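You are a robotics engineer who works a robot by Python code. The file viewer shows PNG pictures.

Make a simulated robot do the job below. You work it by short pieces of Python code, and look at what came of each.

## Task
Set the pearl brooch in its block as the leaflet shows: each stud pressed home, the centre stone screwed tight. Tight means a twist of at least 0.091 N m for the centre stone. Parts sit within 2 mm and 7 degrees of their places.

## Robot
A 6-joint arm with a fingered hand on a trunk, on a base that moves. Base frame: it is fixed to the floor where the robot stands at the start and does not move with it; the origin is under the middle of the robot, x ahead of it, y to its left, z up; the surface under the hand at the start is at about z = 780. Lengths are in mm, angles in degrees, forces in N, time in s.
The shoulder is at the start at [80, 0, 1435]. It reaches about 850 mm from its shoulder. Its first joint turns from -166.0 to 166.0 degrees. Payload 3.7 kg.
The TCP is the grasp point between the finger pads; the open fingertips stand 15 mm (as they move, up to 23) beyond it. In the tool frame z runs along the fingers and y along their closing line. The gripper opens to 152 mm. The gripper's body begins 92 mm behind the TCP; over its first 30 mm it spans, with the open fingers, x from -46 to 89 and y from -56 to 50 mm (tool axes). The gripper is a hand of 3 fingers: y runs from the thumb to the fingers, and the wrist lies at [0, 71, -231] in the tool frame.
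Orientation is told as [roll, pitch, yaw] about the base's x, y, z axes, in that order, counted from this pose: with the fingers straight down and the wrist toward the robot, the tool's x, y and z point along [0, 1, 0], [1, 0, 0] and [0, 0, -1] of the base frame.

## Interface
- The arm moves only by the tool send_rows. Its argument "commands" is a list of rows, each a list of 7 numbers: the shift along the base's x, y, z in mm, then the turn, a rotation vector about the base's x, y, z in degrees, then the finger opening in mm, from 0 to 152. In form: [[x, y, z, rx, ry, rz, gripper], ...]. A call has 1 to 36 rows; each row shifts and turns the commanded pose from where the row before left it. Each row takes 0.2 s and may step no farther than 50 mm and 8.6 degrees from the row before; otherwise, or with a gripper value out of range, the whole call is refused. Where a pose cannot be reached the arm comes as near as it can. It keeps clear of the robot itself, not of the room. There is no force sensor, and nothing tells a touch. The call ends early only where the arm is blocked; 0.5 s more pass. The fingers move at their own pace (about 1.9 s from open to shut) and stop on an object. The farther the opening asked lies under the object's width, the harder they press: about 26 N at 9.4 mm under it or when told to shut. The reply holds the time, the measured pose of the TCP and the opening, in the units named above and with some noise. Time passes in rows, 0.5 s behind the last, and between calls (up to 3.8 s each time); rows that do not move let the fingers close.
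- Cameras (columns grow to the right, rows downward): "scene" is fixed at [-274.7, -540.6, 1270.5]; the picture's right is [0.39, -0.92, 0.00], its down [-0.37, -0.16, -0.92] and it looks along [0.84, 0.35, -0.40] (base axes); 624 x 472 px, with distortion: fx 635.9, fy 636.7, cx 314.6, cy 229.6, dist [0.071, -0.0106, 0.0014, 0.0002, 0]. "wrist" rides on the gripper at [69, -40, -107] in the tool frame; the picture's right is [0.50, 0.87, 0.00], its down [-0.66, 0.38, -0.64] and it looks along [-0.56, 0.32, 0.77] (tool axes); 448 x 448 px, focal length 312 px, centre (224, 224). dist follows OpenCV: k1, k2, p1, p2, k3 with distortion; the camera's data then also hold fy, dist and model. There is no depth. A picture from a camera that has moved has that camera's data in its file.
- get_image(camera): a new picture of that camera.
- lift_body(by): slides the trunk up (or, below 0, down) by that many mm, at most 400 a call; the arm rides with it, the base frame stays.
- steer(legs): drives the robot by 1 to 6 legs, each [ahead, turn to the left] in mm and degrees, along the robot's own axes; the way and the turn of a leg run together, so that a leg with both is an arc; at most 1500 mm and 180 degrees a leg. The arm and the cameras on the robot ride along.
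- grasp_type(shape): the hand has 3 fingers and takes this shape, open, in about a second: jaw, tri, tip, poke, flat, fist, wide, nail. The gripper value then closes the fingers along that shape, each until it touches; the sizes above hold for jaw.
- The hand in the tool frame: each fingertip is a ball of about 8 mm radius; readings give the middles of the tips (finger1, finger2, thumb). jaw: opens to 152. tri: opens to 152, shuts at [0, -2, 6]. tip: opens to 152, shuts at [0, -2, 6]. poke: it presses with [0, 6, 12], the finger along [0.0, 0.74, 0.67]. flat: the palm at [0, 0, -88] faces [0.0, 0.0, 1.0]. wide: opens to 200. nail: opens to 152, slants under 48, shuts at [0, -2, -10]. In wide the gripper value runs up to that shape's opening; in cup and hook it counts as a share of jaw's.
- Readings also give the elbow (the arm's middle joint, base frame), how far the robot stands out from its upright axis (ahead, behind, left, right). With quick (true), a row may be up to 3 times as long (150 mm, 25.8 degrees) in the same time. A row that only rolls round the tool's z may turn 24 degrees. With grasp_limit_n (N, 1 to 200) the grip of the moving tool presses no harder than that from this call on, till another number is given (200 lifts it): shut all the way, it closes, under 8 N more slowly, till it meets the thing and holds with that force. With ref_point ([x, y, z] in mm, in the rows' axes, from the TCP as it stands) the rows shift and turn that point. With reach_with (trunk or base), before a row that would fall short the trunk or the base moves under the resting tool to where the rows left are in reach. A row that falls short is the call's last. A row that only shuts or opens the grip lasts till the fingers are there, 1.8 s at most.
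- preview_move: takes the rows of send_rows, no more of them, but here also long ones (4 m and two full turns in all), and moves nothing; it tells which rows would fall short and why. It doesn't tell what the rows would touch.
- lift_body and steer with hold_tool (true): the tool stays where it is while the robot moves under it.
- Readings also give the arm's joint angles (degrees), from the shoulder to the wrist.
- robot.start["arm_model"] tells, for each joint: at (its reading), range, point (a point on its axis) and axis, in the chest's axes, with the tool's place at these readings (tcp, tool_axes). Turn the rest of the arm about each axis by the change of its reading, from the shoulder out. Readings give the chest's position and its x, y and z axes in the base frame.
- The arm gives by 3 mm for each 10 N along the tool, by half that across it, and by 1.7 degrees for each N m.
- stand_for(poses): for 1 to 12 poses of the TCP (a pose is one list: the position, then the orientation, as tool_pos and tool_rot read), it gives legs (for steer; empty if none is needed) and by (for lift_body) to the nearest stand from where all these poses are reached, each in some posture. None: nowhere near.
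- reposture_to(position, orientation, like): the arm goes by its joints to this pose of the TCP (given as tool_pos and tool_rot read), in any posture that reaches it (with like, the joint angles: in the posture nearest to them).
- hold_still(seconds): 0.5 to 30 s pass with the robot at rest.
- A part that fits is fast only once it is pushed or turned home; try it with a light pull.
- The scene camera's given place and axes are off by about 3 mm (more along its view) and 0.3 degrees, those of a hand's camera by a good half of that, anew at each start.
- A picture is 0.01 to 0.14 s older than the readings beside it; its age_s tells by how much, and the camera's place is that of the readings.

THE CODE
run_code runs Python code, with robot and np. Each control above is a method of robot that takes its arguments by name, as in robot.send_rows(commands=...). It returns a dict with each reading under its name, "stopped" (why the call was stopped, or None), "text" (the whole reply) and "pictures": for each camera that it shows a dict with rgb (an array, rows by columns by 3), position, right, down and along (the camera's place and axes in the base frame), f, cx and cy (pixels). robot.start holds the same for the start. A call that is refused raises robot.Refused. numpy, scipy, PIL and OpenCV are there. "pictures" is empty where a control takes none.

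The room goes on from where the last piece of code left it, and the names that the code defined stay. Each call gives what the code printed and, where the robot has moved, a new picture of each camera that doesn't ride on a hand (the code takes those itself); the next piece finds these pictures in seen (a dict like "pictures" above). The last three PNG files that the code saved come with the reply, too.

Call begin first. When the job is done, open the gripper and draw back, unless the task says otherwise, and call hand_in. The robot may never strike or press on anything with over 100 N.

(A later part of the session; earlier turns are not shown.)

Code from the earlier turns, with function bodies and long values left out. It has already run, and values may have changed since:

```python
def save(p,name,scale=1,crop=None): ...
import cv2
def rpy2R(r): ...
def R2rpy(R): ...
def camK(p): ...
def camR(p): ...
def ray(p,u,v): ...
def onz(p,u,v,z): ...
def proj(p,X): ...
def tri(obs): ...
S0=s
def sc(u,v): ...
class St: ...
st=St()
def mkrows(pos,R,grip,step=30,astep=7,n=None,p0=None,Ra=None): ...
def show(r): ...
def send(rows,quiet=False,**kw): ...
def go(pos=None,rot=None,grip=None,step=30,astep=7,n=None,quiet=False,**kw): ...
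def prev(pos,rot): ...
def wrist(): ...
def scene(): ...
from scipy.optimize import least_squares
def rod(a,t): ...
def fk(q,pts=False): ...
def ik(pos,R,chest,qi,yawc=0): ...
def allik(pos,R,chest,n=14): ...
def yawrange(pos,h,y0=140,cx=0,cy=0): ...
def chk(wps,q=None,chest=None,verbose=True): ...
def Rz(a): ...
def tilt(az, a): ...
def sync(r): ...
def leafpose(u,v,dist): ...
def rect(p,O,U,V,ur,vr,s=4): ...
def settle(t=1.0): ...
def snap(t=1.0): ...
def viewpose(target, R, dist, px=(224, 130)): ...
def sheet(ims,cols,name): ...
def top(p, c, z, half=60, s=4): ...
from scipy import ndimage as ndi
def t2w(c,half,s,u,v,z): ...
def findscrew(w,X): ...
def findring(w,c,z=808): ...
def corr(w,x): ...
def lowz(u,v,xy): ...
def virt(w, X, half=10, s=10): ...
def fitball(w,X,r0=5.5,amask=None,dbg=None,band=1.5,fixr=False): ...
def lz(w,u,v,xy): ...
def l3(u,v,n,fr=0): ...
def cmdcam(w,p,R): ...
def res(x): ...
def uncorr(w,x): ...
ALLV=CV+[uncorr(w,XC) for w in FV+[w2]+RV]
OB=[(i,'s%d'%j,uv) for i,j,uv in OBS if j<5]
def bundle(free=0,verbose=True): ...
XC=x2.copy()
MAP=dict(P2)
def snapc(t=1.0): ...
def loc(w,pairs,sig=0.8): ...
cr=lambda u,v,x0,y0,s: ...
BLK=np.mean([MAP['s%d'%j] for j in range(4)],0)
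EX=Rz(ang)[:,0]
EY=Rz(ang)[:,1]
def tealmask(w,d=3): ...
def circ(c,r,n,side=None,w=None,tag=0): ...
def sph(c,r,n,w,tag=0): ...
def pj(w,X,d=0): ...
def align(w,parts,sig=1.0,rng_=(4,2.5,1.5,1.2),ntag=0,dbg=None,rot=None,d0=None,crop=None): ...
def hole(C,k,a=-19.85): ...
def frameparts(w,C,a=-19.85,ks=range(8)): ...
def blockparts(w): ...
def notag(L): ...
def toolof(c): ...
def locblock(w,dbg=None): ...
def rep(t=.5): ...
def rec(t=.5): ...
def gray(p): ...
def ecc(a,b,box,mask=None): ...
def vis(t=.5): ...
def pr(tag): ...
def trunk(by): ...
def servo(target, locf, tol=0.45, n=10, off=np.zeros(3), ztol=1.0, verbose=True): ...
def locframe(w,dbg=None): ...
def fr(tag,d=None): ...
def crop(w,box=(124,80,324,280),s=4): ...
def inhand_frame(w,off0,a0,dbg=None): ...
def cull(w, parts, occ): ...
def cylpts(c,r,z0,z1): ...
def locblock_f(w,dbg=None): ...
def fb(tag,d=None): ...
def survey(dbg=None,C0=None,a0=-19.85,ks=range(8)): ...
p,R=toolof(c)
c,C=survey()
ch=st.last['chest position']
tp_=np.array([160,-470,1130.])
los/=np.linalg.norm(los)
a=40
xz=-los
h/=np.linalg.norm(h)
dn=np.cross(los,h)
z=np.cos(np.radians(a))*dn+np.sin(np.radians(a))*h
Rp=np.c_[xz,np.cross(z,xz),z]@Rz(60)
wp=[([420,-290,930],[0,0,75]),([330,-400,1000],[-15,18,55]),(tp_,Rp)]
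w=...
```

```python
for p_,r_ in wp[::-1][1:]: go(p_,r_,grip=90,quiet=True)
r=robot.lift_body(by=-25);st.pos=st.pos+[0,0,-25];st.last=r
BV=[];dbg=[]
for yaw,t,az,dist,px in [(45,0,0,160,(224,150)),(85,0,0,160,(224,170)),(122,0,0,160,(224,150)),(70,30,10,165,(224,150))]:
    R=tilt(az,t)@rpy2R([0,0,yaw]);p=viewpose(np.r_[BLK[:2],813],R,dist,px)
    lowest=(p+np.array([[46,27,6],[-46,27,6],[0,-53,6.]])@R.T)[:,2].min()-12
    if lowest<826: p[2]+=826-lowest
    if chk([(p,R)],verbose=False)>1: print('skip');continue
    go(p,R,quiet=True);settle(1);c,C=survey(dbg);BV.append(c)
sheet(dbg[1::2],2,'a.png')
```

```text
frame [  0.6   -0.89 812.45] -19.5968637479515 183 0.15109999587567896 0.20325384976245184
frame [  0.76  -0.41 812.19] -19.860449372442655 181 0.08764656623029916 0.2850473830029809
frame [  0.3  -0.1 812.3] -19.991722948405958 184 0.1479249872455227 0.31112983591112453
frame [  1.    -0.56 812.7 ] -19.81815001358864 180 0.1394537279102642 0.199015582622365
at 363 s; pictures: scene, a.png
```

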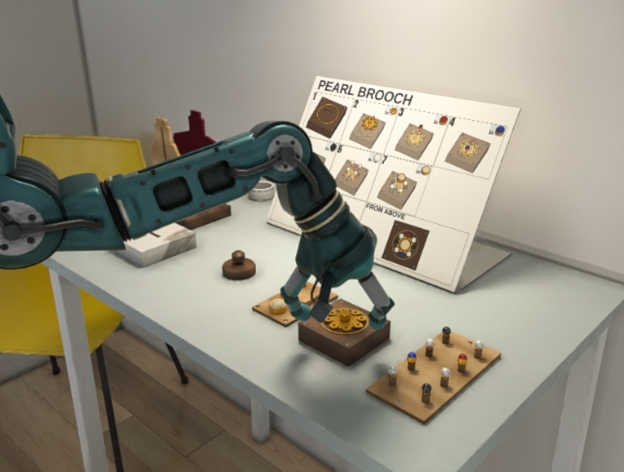

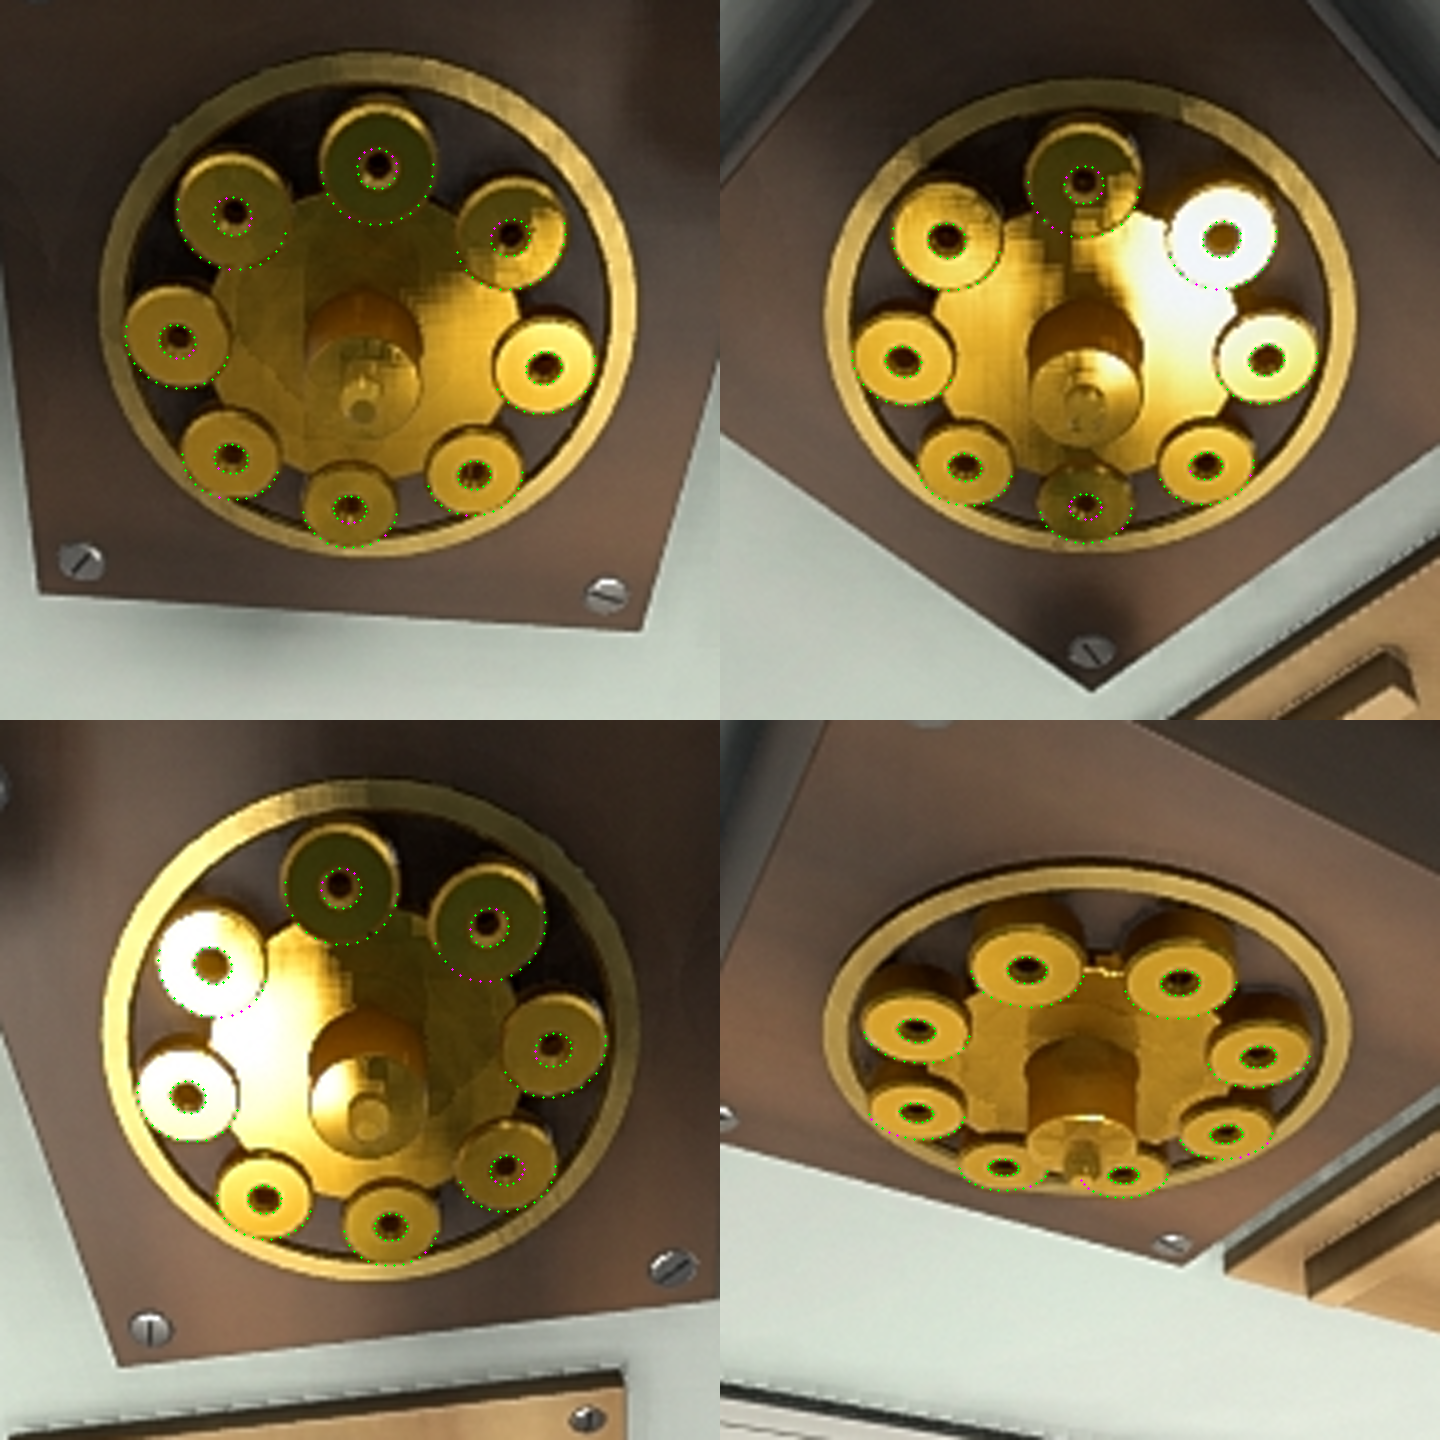

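```python
def edges(w,Q,N,rg,minst=7):
    if '_g' not in w:
        g=cv2.GaussianBlur(np.asarray(w['rgb']).astype(np.float32),(0,0),.6);g=np.sqrt(g+4)*16
        w['_g']=[ndi.spline_filter(g[...,k],3) for k in range(3)];w['_M']=tealmask(w)
    uv=pj(w,Q);tg=pj(w,Q+np.cross(N,np.where((np.abs(N[:,2])<1e-9)[:,None],[0,0,1.],(Q-w['position'])/150))*.1)-uv
    tg/=np.linalg.norm(tg,axis=1)[:,None];nn=np.c_[tg[:,1],-tg[:,0]]
    ok=(uv>3).all(1)&(uv<444).all(1);ii=np.clip(np.round(uv).astype(int),0,447);ok&=~w['_M'][ii[:,1],ii[:,0]]
    ts=np.arange(-rg-.25,rg+.26,.125);S=uv[:,None]+nn[:,None]*ts[None,:,None]
    pr=np.stack([ndi.map_coordinates(g,[S[...,1],S[...,0]],order=3,prefilter=False) for g in w['_g']],-1)
    gm=np.linalg.norm(np.gradient(pr,.125,axis=1),axis=2);k=(gm*np.exp(-.5*(ts/(rg*1.3))**2)).argmax(1)
    kk=np.array([max(0,a-3)+gm[i,max(0,a-3):a+4].argmax() for i,a in enumerate(k)])
    s_=gm[np.arange(len(k)),kk];ok&=(kk>0)&(kk<len(ts)-1)&(s_>minst)
    return uv+nn*ts[kk][:,None],nn,ok*np.clip(s_/25,.3,1)
def multifit(W,model,x0,sig,rngs=(2.5,1.5,1.2,1.0)):
    x=np.array(x0,float)
    for rg in rngs:
        D=[edges(w,*model(x,w),rg) for w in W]
        def res(x): return np.concatenate([((pj(w,model(x,w)[0])-E)*nn).sum(1)*wt/.3 for w,(E,nn,wt) in zip(W,D)]+[(x-x0)/sig])
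        f=least_squares(res,x,loss='cauchy');x=f.x
    return x,np.sqrt(np.diag(np.linalg.inv(f.jac.T@f.jac)))
def cat(L): return np.concatenate([l[0] for l in L]),np.concatenate([l[1] for l in L])
def halfc(c,r,n,w,side,cref):
    d=(np.array(cref)-w['position']);a=np.arctan2(d[1],d[0])+(0 if side>0 else np.pi)+np.linspace(-1.55,1.55,n)
    N=np.c_[np.cos(a),np.sin(a),0*a];return np.array(c)+r*N,N
def mframe(x,w):
    L=[]
    for k in range(8):
        h=np.r_[BLK[:2]+x[:2],x[2]]+x[4]*Rz(x[3]+45*k)[:,0];hr=hole(np.r_[BLK[:2],813],k)
        L+=[halfc(h-[0,0,x[7]],x[6],24,w,1,hr),circ(h,x[5],16)]
    return cat(L)
x,sd=multifit(BV,mframe,np.array([0,-.7,813.2,-19.8,22.6,2.2,6.4,.3]),np.array([1,1,1,2,.5,.3,.3,.3]));print(x,sd);XF=x
# rack views
def rackballs(w,names_): return [sph(MAP[n],RAD[n],40,w) for n in names_]
RAD=dict(K1=5.6,K2=5.6,Pa=5.92,Pb=5.92,Pc=5.92,Pd=5.92)
RW=[]
for i in range(4):
    w=corr(ALLV[14+i],XC);w=loc(w,[(MAP[j],uv) for k,j,uv in OB if k==14+i]);RW.append(w);print(w['shift'],w['rms'])
EXr=EX;RO=np.array([400,-420,785.3])
ims=[]
for w in RW[:3]:
    im=rect(w,RO,EY,EX,(50,-50),(100,-100),5).copy();ims.append(im)
sheet(ims,3,'a.png')
for n in RAD: print(n,(MAP[n]-RO)@np.c_[EX,EY],MAP[n][2])
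```

```text
[  0.14  -0.67 813.42 -19.81  22.59   2.07   6.17   0.11] [0.02 0.01 0.03 0.03 0.01 0.01 0.02 0.04]
[ 0.3  -1.11 -0.45] 0.11705533328528989
[-0.59 -0.22  0.45] 0.09855704114656359
[0.35 0.49 0.04] 0.07929507912371615
[ 0.04  0.73 -0.59] 0.27403036653902657
K1 [59.94 23.53] 804.3443560898311
K2 [-59.97 -24.37] 804.313993657838
Pa [ 59.94 -24.55] 804.3221202596035
Pb [20.14 23.62] 803.8649509128988
Pc [-20.24 -24.57] 804.6497024446267
Pd [-60.17  23.68] 804.2483123624979
at 363 s; pictures: a.png
```

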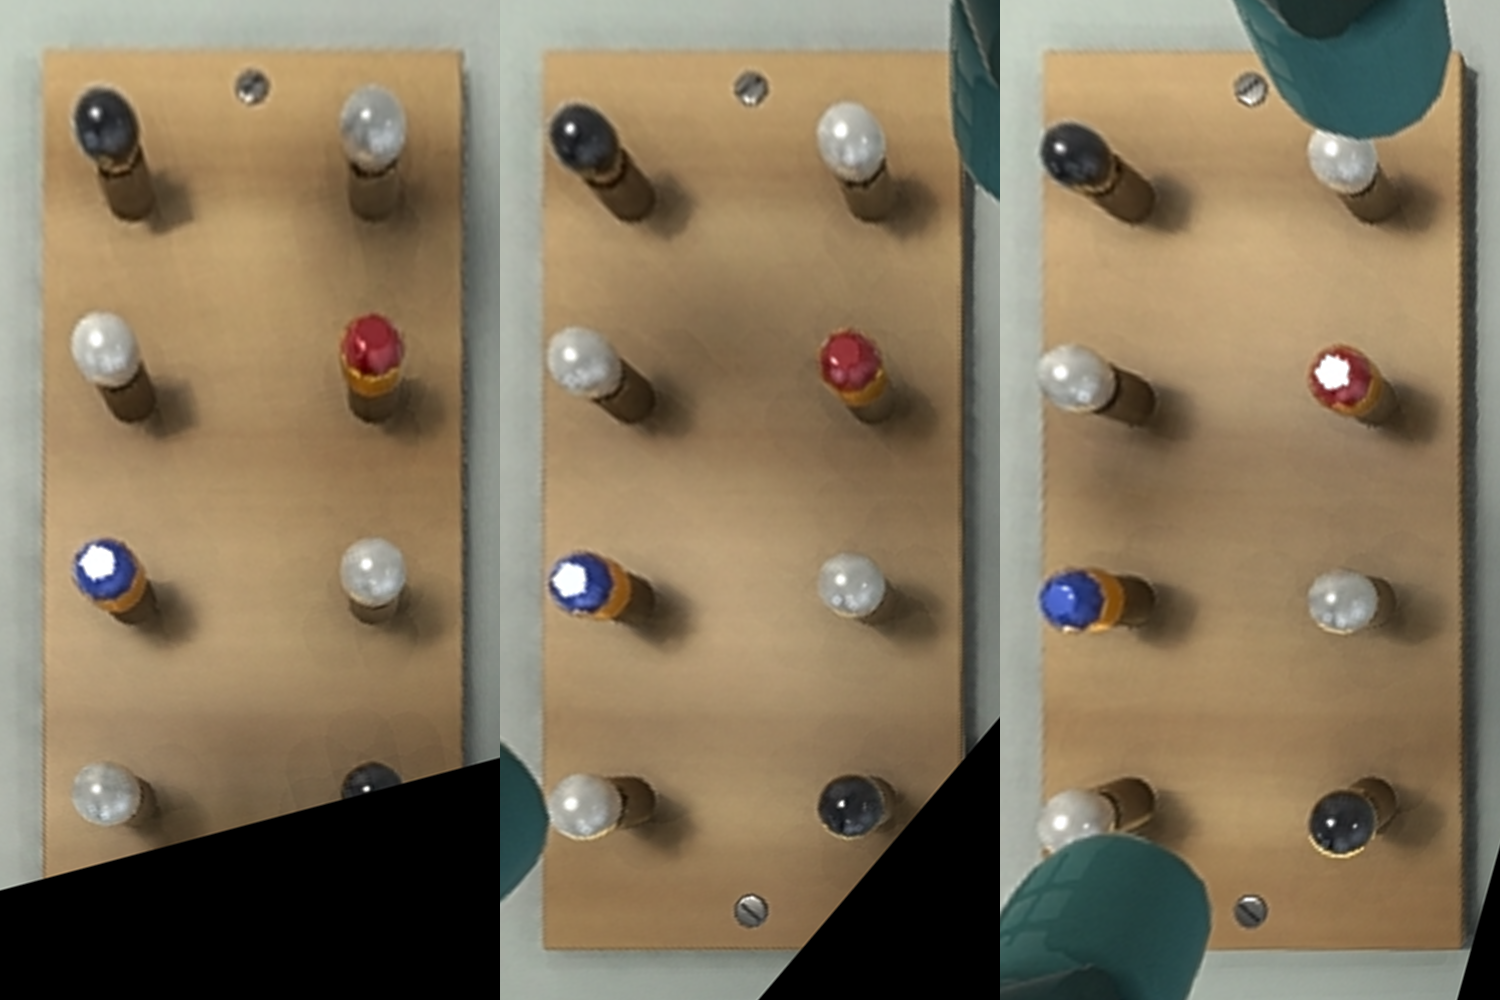

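```python
FC2=np.r_[BLK[:2]+XF[:2],XF[2]];RH=22.6;RHOLE=2.1;RCUP=6.2
SLOT=dict(K1=(60,24),Pa=(60,-24),Pb=(20,24),red=(20,-24),blue=(-20,24),Pc=(-20,-24),Pd=(-60,24),K2=(-60,-24))
RCEN=RO+EX*-.05+EY*-.43
def rpos(n,z=785.3): 
    p=RCEN+EX*SLOT[n][0]+EY*SLOT[n][1];return np.r_[p[:2],z]
def line(a,b,N,n): return np.linspace(a,b,n),np.tile(N,(n,1))
present=set(SLOT)
def mrack(x,w,skip=()):
    # x: plate z, half length, half width, screw x, tube r, screw r, ball z, dx, dy
    c=np.r_[RCEN[:2]+x[7:9],x[0]];L=[]
    for N,T,hn,ht in [(EX,EY,x[1],x[2]),(-EX,EY,x[1],x[2]),(EY,EX,x[2],x[1]),(-EY,EX,x[2],x[1])]:
        ref=RCEN+N*(90 if abs(N@EX)>.5 else 42)
        if (ref-w['position'])@N>-5: L.append(line(c+N*hn-T*(ht-3),c+N*hn+T*(ht-3),N,30 if abs(N@EX)>.5 else 60))
    for sg in(1,-1): L.append(circ(c+EX*sg*x[3]+[0,0,.3],x[5],20))
    for n in SLOT:
        b=rpos(n,x[0])+np.r_[x[7:9],0]
        if n in skip: continue
        L.append(halfc(b,x[4],12,w,-1,rpos(n)))
        if n in RAD and n in present: L.append(sph(np.r_[b[:2],x[6]+RAD[n]-5.92],RAD[n],30,w))
    return cat(L)
XR,sd=multifit(RW,mrack,np.array([785.3,90,41.8,82.3,4.75,3,804.4,0,0]),np.array([1,1,1,1,.3,.3,.5,.5,.5]));print(XR,sd)
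def locrack(w,dbg=None,skip=()):
    P,N=mrack(XR,w,skip);return align(w,[(P,N,np.zeros(len(P)))],dbg=dbg,crop=(224,170),rng_=(5,3,2,1.5,1.2))
for w in RW: c=locrack(w);print(c['shift'],c['n'],c['med'],c['sd'])
# gem profile from the low view
w=RW[3]
ims=[]
for n in ['blue','red','Pd','K2']:
    X=rpos(n,800)+np.r_[XR[7:9],0];d=X-w['position'];d[2]=0;d/=np.linalg.norm(d);U=np.cross(d,[0,0,1.])
    im=rect(w,X,U,[0,0,1.],(-10,10),(14,-10),20).copy()
    for t in range(-10,15,2): cv2.line(im,(0,(14-t)*20),(25 if t%10 else 60,(14-t)*20),(0,255,0),1)
    cv2.line(im,(200,0),(200,480),(0,255,0),1);ims.append(im);print(n,np.degrees(np.arctan2(w['position'][2]-800,np.hypot(*(X-w['position'])[:2]))))
sheet(ims,4,'a.png')
```

```text
[786.2   89.6   41.6   82.     4.86   3.16 804.53  -0.1   -0.04] [0.04 0.04 0.03 0.05 0.02 0.03 0.03 0.02 0.01]
[ 0.13 -0.04 -0.21] 387 0.1656678135499583 [0.04 0.02 0.09]
[-0.    0.    0.03] 385 0.15823854518225852 [0.03 0.03 0.07]
[-0.03  0.01  0.1 ] 370 0.1705612952452712 [0.03 0.04 0.07]
[ 0.24 -0.08 -0.17] 336 0.28502536626509895 [0.1  0.03 0.06]
blue 25.03964528812708
red 21.65108270678298
Pd 31.15550228649654
K2 34.864580520902
at 363 s; pictures: a.png
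```

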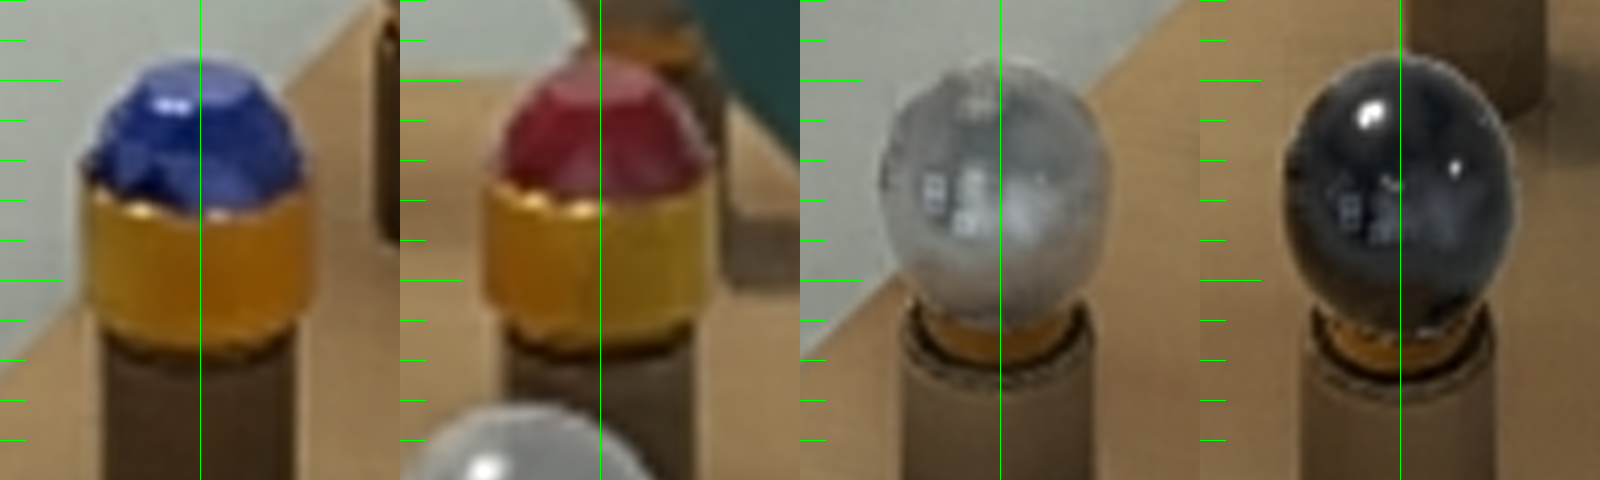

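```python
RCEN=np.r_[RCEN[:2]+XR[7:9],RCEN[2]];XR[7:9]=0
CAMT=np.array([69.3,-39.8,-105.2])
def servo(target,locf,tol=.4,n=12,off=np.zeros(3),ztol=1.5,verbose=False):
    hist=[];errs=[]
    for i in range(n):
        w=snapc(.5);c=locf(w);p,R=toolof(c);e=np.array(target)-(p+R@off);errs.append(np.round(e,1).tolist())
        if np.abs(c['shift']).max()>4: print('bad fix',c['shift']);go(st.pos+[0,0,1],quiet=True);continue
        if np.hypot(*e[:2])<tol*(1 if i<n*.6 else 1.3) and abs(e[2])<ztol: break
        if i==n-1: break
        hist.append(st.pos+e);tg=np.mean(hist[-4:],0)
        if np.linalg.norm(tg-st.pos)<.5: tg=st.pos+e/np.linalg.norm(e)*.6
        go(tg,quiet=True)
    print('servo',i+1,'err',e,'n',c['n'],'med',round(c['med'],2),'sd',c['sd'], errs if verbose else '')
    return c,e
go(st.pos+[0,0,35],quiet=True);go([420,-330,885],[0,0,45],grip=24,quiet=True)
X=rpos('red',805.9)
if chk([(X+[0,0,70],[0,0,45]),(X+[0,0,28],[0,0,45])])<1:
    go(X+[0,0,70],quiet=True);go(X+[-1,-1,30],quiet=True)
    c,e=servo(X+[0,0,27],locrack,verbose=True)
    dbg=[];c=locrack(snapc(.5),dbg);sheet(dbg,1,'a.png');print(st.last['chest position'])
```

```text
[ 410. -450.  876.] [ 0.  0. 45.] q [ 46.  58.   0.  13. -42. -74. -78.] worst 5.2
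[ 410. -450.  834.] [ 0.  0. 45.] q [ 47.  54.   0.  13. -43. -68. -75.] worst 19.0
at 366 s; pictures: scene
```

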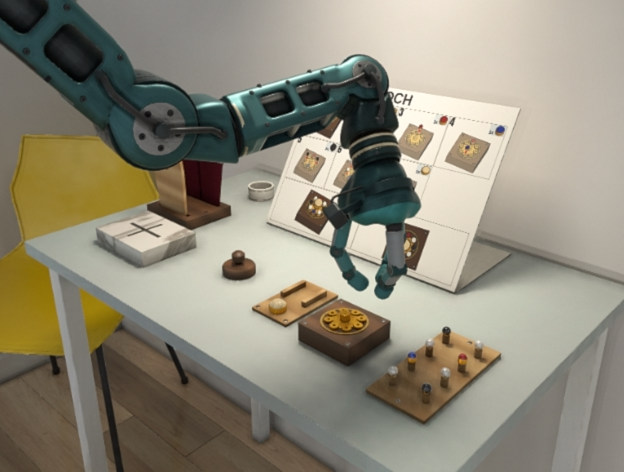

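```python
if chk([(X+[0,0,70],[0,0,90]),(X+[0,0,28],[0,0,90])])<1:
    go(X+[0,0,70],[0,0,90],quiet=True);go(X+[-1,-1,30],quiet=True)
    c,e=servo(X+[0,0,27],locrack,verbose=True)
    dbg=[];c=locrack(snapc(.5),dbg);sheet(dbg,1,'a.png');print(st.last['chest position'])
```

```text
[ 410. -450.  876.] [-0.  0. 90.] q [  49.   39.    0.   53.  -28.  -63. -132.] worst 0.0
[ 410. -450.  834.] [ 0.  0. 90.] q [  49.   41.    0.   39.  -32.  -53. -125.] worst 0.0
servo 2 err [-0.34  0.16 -0.11] n 254 med 0.18 sd [0.03 0.05 0.07] [[1.0, 2.0, -1.2], [-0.3, 0.2, -0.1]]
[-0.4, 0.4, 1378.6]
at 371 s; pictures: scene, a.png
```

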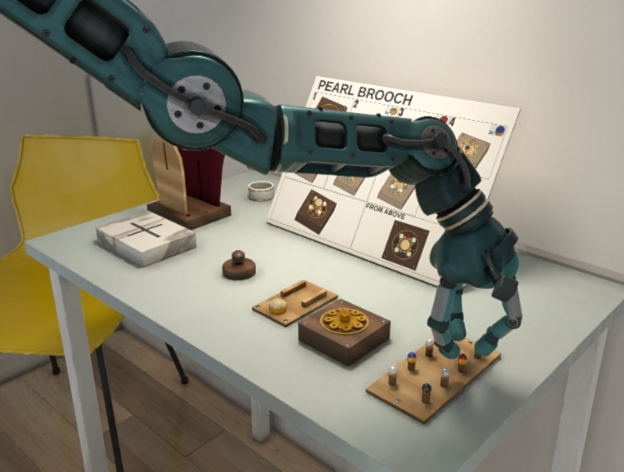

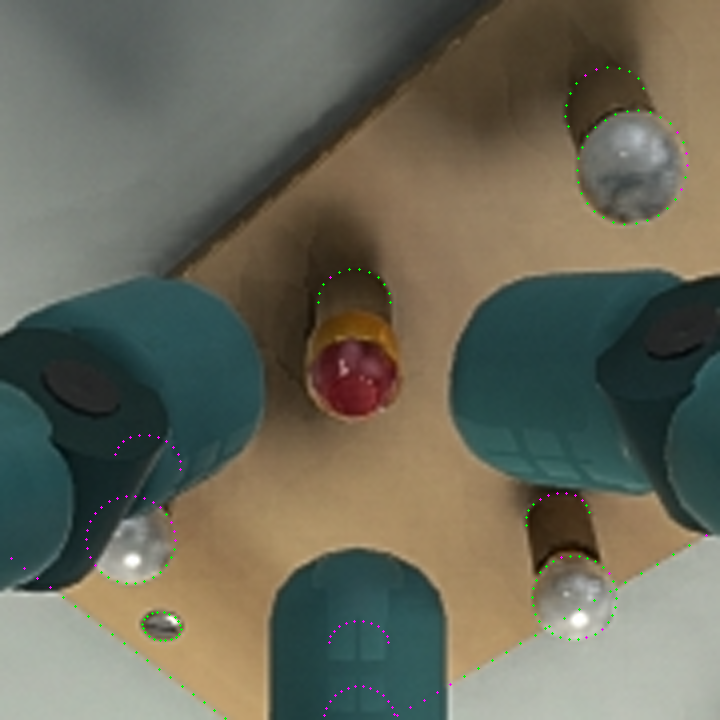

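```python
def rk(tag,n,z):
    w=snapc(.5);c=locrack(w);p,R=toolof(c);o=R.T@(rpos(n,z)-p)
    print(tag,'stud in tool',o,'vis-cmd',p-st.pos,'open',w['op'],'tips',w['tips'].tolist(),c['n'],c['sd']);return c,o
def overlay(w,curves,box=(164,130,284,250),s=6):
    im=crop(w,box,s).copy()
    for P in curves:
        for q in (pj(w,P)-box[:2]+.5)*s-.5: cv2.circle(im,(int(round(q[0])),int(round(q[1]))),1,(0,255,0),-1)
    return im
def gemcurves(B,w): # B: seat point
    return [halfc(B+[0,0,1.3],5.75,24,w,-1,B)[0],circ(B+[0,0,7.9],5.75,40)[0],circ(B+[0,0,11.75],3,16)[0]]
p,R=toolof(c);trunk(815.3-p[2]);c1,o=rk('down','red',805.9)
go(grip=0,grasp_limit_n=5,quiet=True);settle(1);c2,o=rk('closed','red',805.9)
sheet([overlay(c,gemcurves(rpos('red',798),c)) for c in(c1,c2)],2,'a.png')
```

```text
down stud in tool [ 0.09 -0.13  9.63] vis-cmd [ 0.13 -0.89 -1.5 ] open 23.4 tips [[17.8, 10.5, 5.5], [-18.1, 9.9, 5.9], [0.3, -21.4, 6.6]] 233 [0.03 0.05 0.06]
closed stud in tool [ 0.24 -0.29  9.62] vis-cmd [ 0.28 -0.73 -1.51] open 6.6 tips [[9.8, 5.8, 6.2], [-9.6, 6.1, 6.8], [0.1, -11.5, 6.4]] 222 [0.04 0.05 0.07]
at 375 s; pictures: scene, a.png
```

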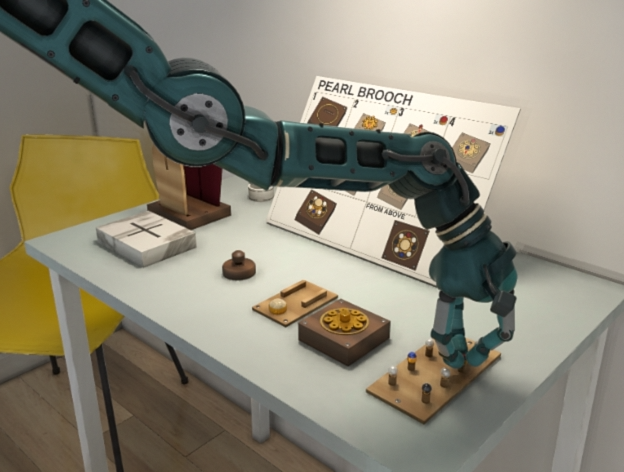

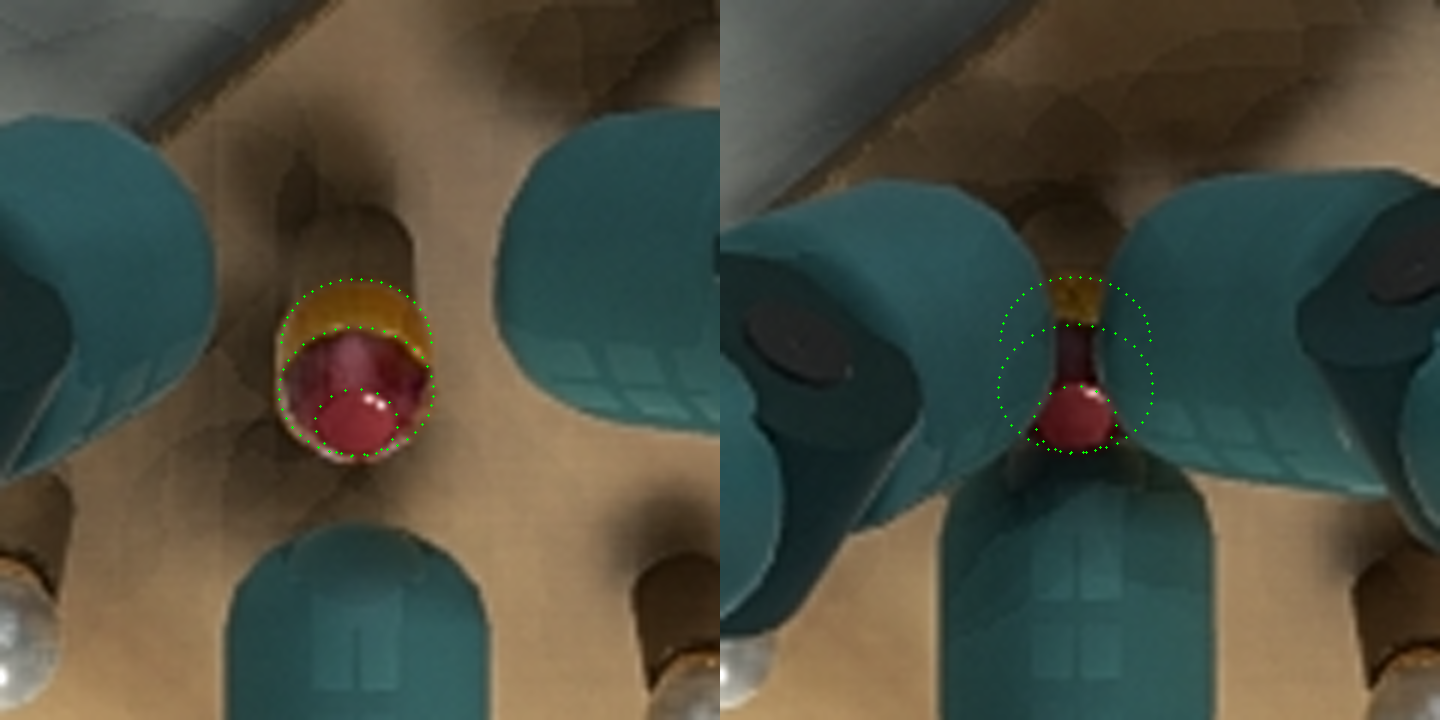

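```python
B_in=toolof(c2)[1].T@(rpos('red',798)-toolof(c2)[0]);print(B_in)
def inh(w,off):
    p,R=toolof(w);return p+R@off
ims=[overlay(c2,gemcurves(inh(c2,B_in),c2))]
trunk(2.5);w=snapc(1);print(w['op']);ims.append(overlay(w,gemcurves(inh(w,B_in),w)))
sheet(ims,2,'a.png')
```

```text
[ 0.22 -0.31 17.52]
6.6
at 377 s; pictures: scene, a.png
```

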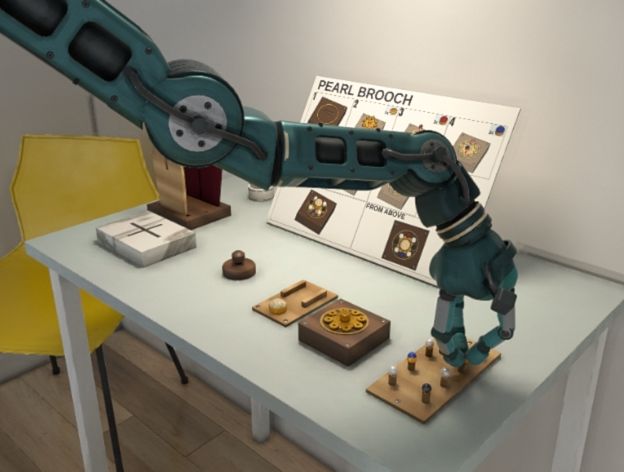

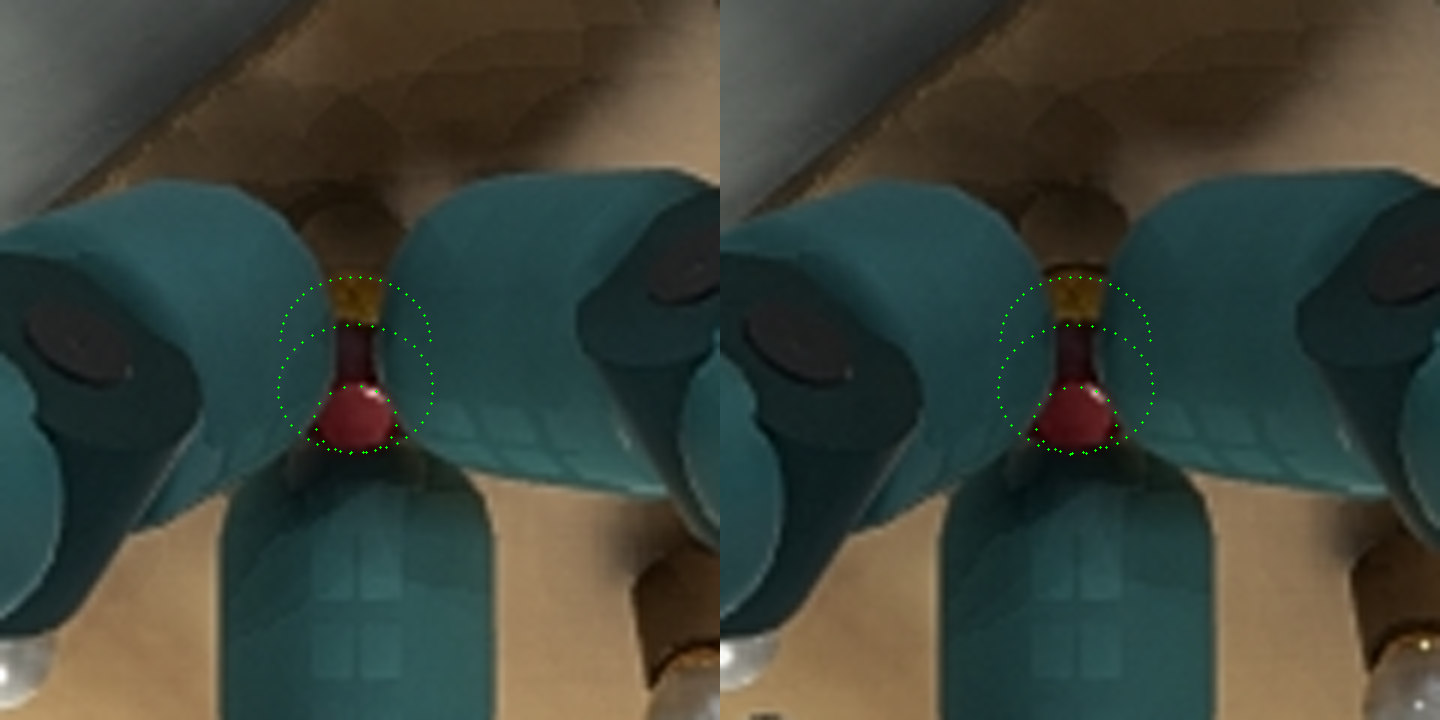

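```python
trunk(10);trunk(15);w=snapc(.5);Wr=w
wpin=[([400,-440,920],[0,0,80]),([330,-420,1000],[-15,18,55]),(tp_,Rp)]
def profile(name='a.png',zc=15):
    w=snapc(1);ss=[scene() for i in range(4)];s=dict(ss[0]);s['rgb']=np.mean([x['rgb'] for x in ss],0).astype(np.uint8)
    R=rpy2R(w['tr']);z=R[:,2];los=w['tp']-s['position'];los/=np.linalg.norm(los);U=np.cross(z,los);U/=np.linalg.norm(U)
    im=rect(s,w['tp'],U,z,(-25,25),(-10,35),14).copy()
    for t in range(-20,40,5):
        cv2.line(im,((t+25)*14,0),((t+25)*14,20 if t else 629),(255,0,0),1);cv2.line(im,(0,(t+10)*14),(20 if t%10 else 50,(t+10)*14),(255,0,0),1)
    return im,w,s
if chk(wpin)<1:
    for p_,r_ in wpin: go(p_,r_,step=20,astep=5,quiet=True)
    im1,w,s=profile()
    go(rot=Rp@Rz(-30),astep=5,quiet=True);im2,w,s=profile()
    go(rot=Rp@Rz(30),astep=5,quiet=True);im3,w,s=profile()
    sheet([im2,im1,im3],3,'a.png');sheet([overlay(x,gemcurves(inh(x,B_in),x)) for x in (Wr,)]+[crop(w,(164,130,284,250),6)],2,'b.png')
```

```text
[ 400. -440.  920.] [ 0.  0. 80.] q [  48.   37.    0.   64.  -31.  -76. -127.] worst 0.0
[ 330. -420. 1000.] [-15.  18.  55.] q [  45.   20.    0.  102.  -53.  -89. -112.] worst 0.0
[ 160. -470. 1130.] [-27.  35.  37.] q [  61.   17.    0.  126.  -60.  -82. -125.] worst 0.0
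at 393 s; pictures: scene, b.png
```

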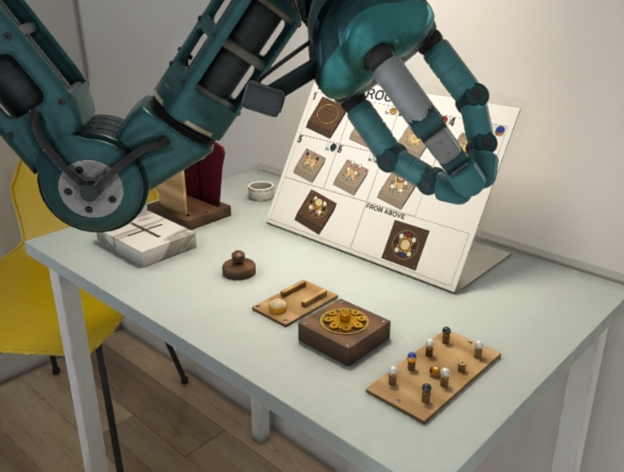

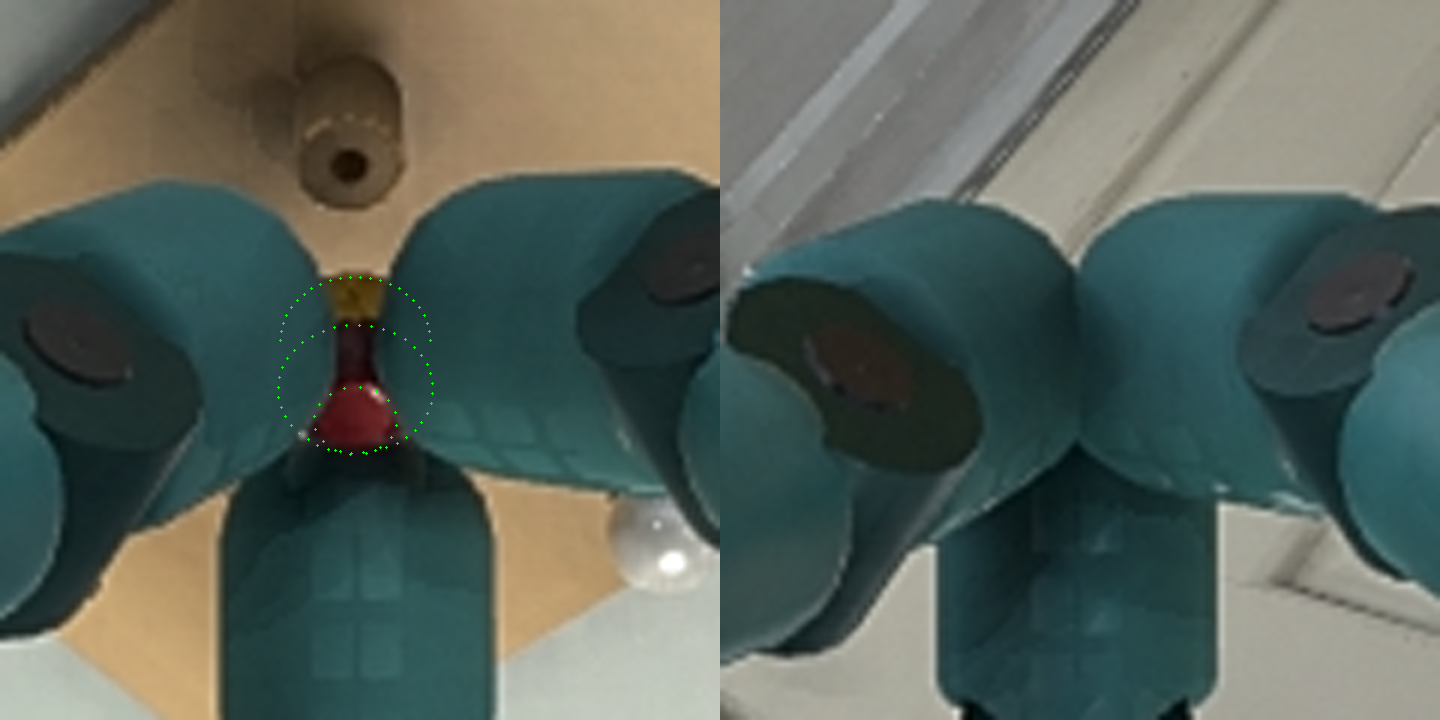

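```python
go(rot=Rp,grip=90,quiet=True)
go(*wpin[1],quiet=True);go([390,-430,920],[0,0,85],quiet=True)
present.discard('red')
s=scene();XD=onz(s,435,371,792);print(XD)
DV=[]
for yaw,t,az in [(62,0,0),(115,0,0),(80,35,20)]:
    R=tilt(az,t)@rpy2R([0,0,yaw]);p=viewpose(XD,R,160,(224,140))
    lowest=(p+np.array([[46,27,6],[-46,27,6],[0,-53,6.]])@R.T)[:,2].min()-12
    if lowest<818: p[2]+=818-lowest
    if chk([(p,R)],verbose=False)>1: print('skip');continue
    go(p,R,quiet=True);c=locrack(snapc(1));DV.append(c);print(c['shift'],c['med'])
def around(w,X,h=45,s=6):
    u,v=np.clip(pj(w,np.array([X]))[0].astype(int),h,448-h);return crop(w,(u-h,v-h,u+h,v+h),s)
sheet([around(w,XD) for w in DV],3,'a.png')
```

```text
[ 385.08 -424.96  792.  ]
[1.35 1.41 0.46] 0.20061259300467799
[-0.3   1.02 -0.23] 0.16844572083416848
[ 2.09  0.26 -0.13] 0.264394684888572
at 406 s; pictures: scene, a.png
```

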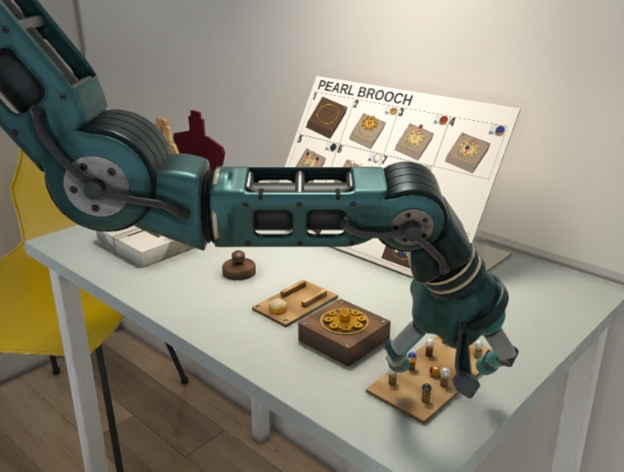

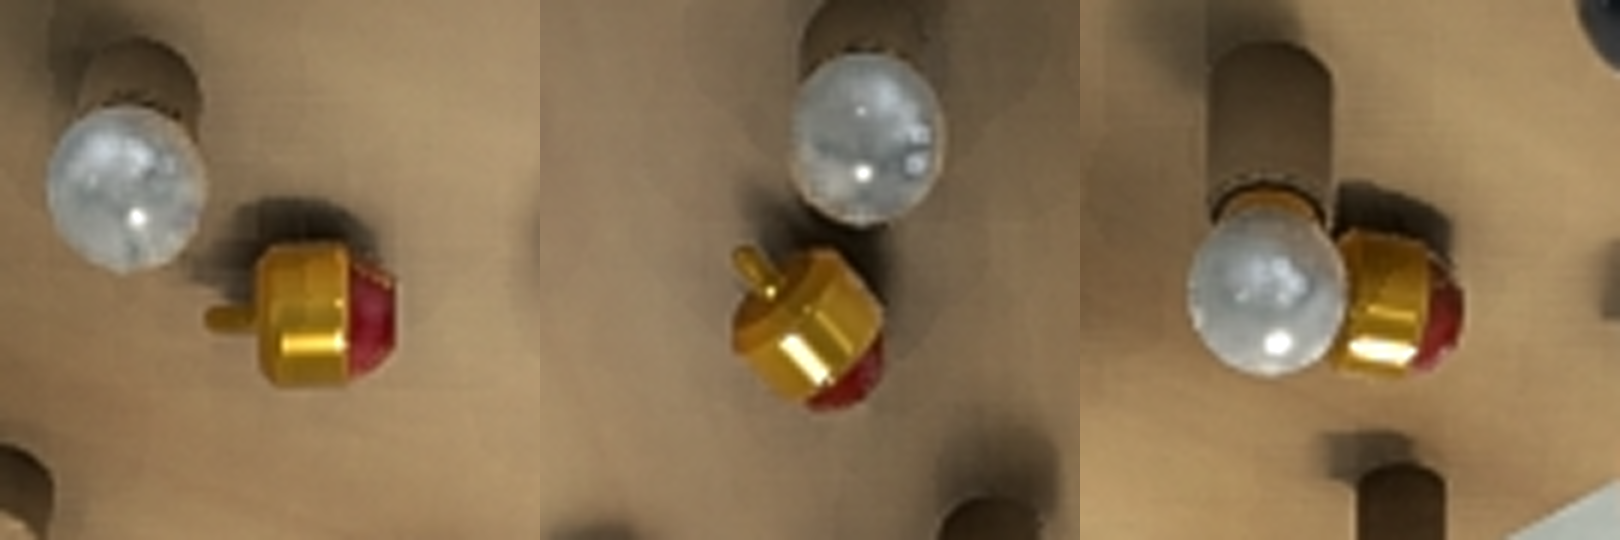

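```python
go(st.pos+[0,0,40],quiet=True)
ZB=dict(K1=804.2,K2=804.2,Pa=804.5,Pb=804.5,Pc=804.5,Pd=804.5)
X=rpos('Pb',804.5)
go(X+[0,0,70],[0,0,85],grip=24,quiet=True);go(X+[0,0,28],quiet=True)
c,e=servo(X+[0,0,26],locrack)
def radial(w): return np.hypot(*w['tips'][:,:2].T)
def dimg(a,b,box=(208,170,240,212)):
    return ecc(gray(a),gray(b),box)
ims=[]
def trial(zt,lim=5,g=0):
    w=snapc(.5);p,R=toolof(locrack(w));trunk(X[2]+zt-p[2])
    go(grip=g,grasp_limit_n=lim,quiet=True);settle(1);c=locrack(snapc(.5));p,R=toolof(c);o=R.T@(X-p)
    print('ball in tool',o,'open',c['op'],'radial',radial(c),'tipz',c['tips'][:,2])
    trunk(2);w1=snapc(.5)
    for i in range(3): send([[0,0,0,0,0,0,g]]*8,quiet=True)
    w2_=snapc(1);print('   after rows: open',w2_['op'],radial(w2_),'shift px',dimg(c,w1),dimg(c,w2_))
    ims.extend([overlay(x,[sph(inh(x,o),5.92,40,x)[0]],(184,150,264,230),5) for x in(c,w2_)])
    trunk(-2);go(grip=24,quiet=True)
for zt in [7,9.5,12]: trial(zt)
sheet(ims[0::2]+ims[1::2],3,'a.png')
```

```text
servo 3 err [-0.3   0.14  1.23] n 295 med 0.2 sd [0.03 0.02 0.06] 
ball in tool [0.02 0.07 6.93] open 7.4 radial [11.29 11.91 11.  ] tipz [5.3 6.1 6.1]
   after rows: open 6.6 [11.29 11.91 11.  ] shift px [0.01 0.  ] [-0.11 -0.23]
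ball in tool [ 0.81 -0.19 10.01] open 6.2 radial [11.83 11.37 12.43] tipz [6.1 5.8 6.8]
   after rows: open 6.5 [11.83 11.37 11.6 ] shift px [ 0.01 -0.01] [-0.17  0.22]
ball in tool [ 0.56 -0.46 11.73] open 4.6 radial [ 9.54 10.32 10.12] tipz [6.3 6.7 6. ]
   after rows: open 4.5 [11.97 10.32 10.12] shift px [ 0.14 -0.49] [ 0.14 -0.48]
at 453 s; pictures: scene, a.png
```

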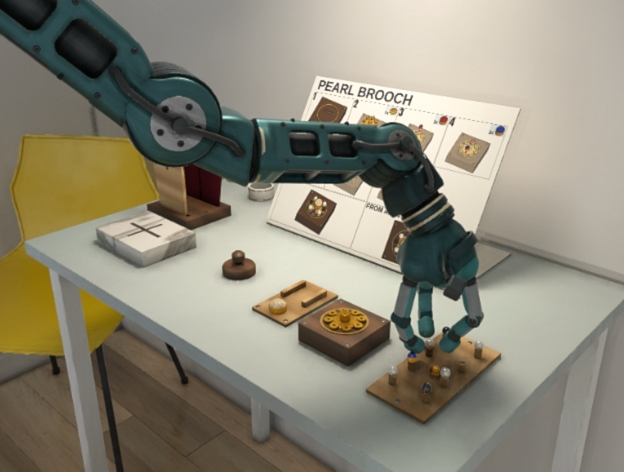

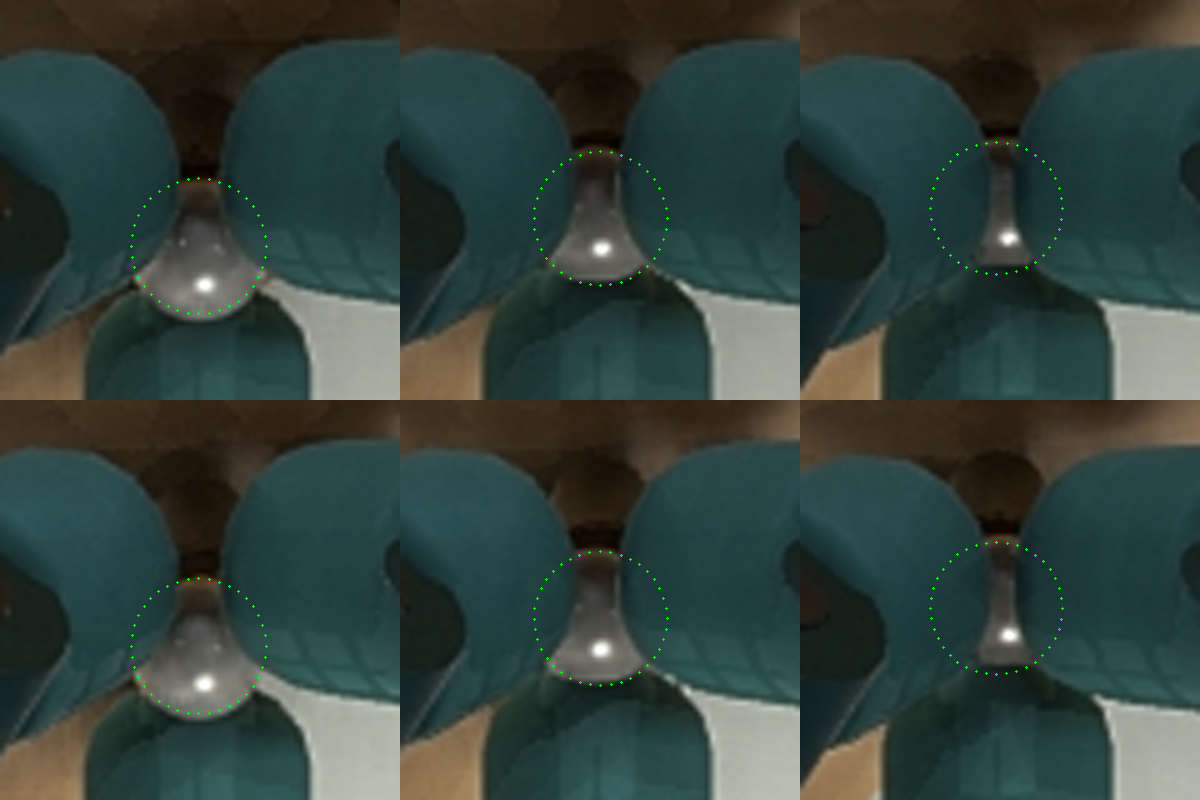

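```python
trunk(25);go(st.pos+[0,0,40],quiet=True)
def A2(w,X,u,v,h=45,s=6):
    c=np.clip(pj(w,np.array([X]))[0].astype(int),h,448-h);return (w,c[0]-h+(u+.5)/s-.5,c[1]-h+(v+.5)/s-.5)
tip,e1=tri([A2(DV[0],XD,219,320),A2(DV[1],XD,744-540,256)])
seat,e2=tri([A2(DV[0],XD,258,318),A2(DV[1],XD,773-540,293)])
print(tip,e1,seat,e2)
for u,v in [(206,320),(258,318),(348,316),(397,315),(305,243),(305,388)]: print(onz(*A2(DV[0],XD,u,v),791.95))
def rk2(P): return (np.array(P)-RCEN)@np.c_[EX,EY]
for u,v in [(26,243),(200,352),(380,465),(490,465),(560,375),(620,298)]:
    P=onz(S0,u,v,780);print((u,v),P,rk2(P))
w=RW[0];save(w,'a.png',2)
for u,v in [(61,10),(66,100)]: print(rk2(onz(w,u,v,780)))
```

```text
[ 389.5  -429.47  791.42] [0.15, 0.15] [ 388.86 -426.03  792.67] [0.13, 0.13]
[ 389.42 -430.51  791.95]
[ 389.09 -426.08  791.95]
[ 388.65 -418.41  791.95]
[ 388.41 -414.24  791.95]
[ 382.2  -422.36  791.95]
[ 395.61 -421.78  791.95]
(26, 243) [495.43 346.81 780.  ] [-169.69  754.34]
(200, 352) [ 321.76 -125.35  780.  ] [-173.24  251.26]
(380, 465) [ 221.97 -405.46  780.  ] [-172.3   -46.09]
(490, 465) [ 267.17 -509.4   780.  ] [ -94.58 -128.59]
(560, 375) [ 455.81 -566.21  780.  ] [ 102.15 -118.18]
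(620, 298) [ 694.21 -636.71  780.  ] [ 350.34 -103.8 ]
[ -31.69 -103.73]
[  17.66 -103.93]
at 455 s; pictures: scene, a.png
```

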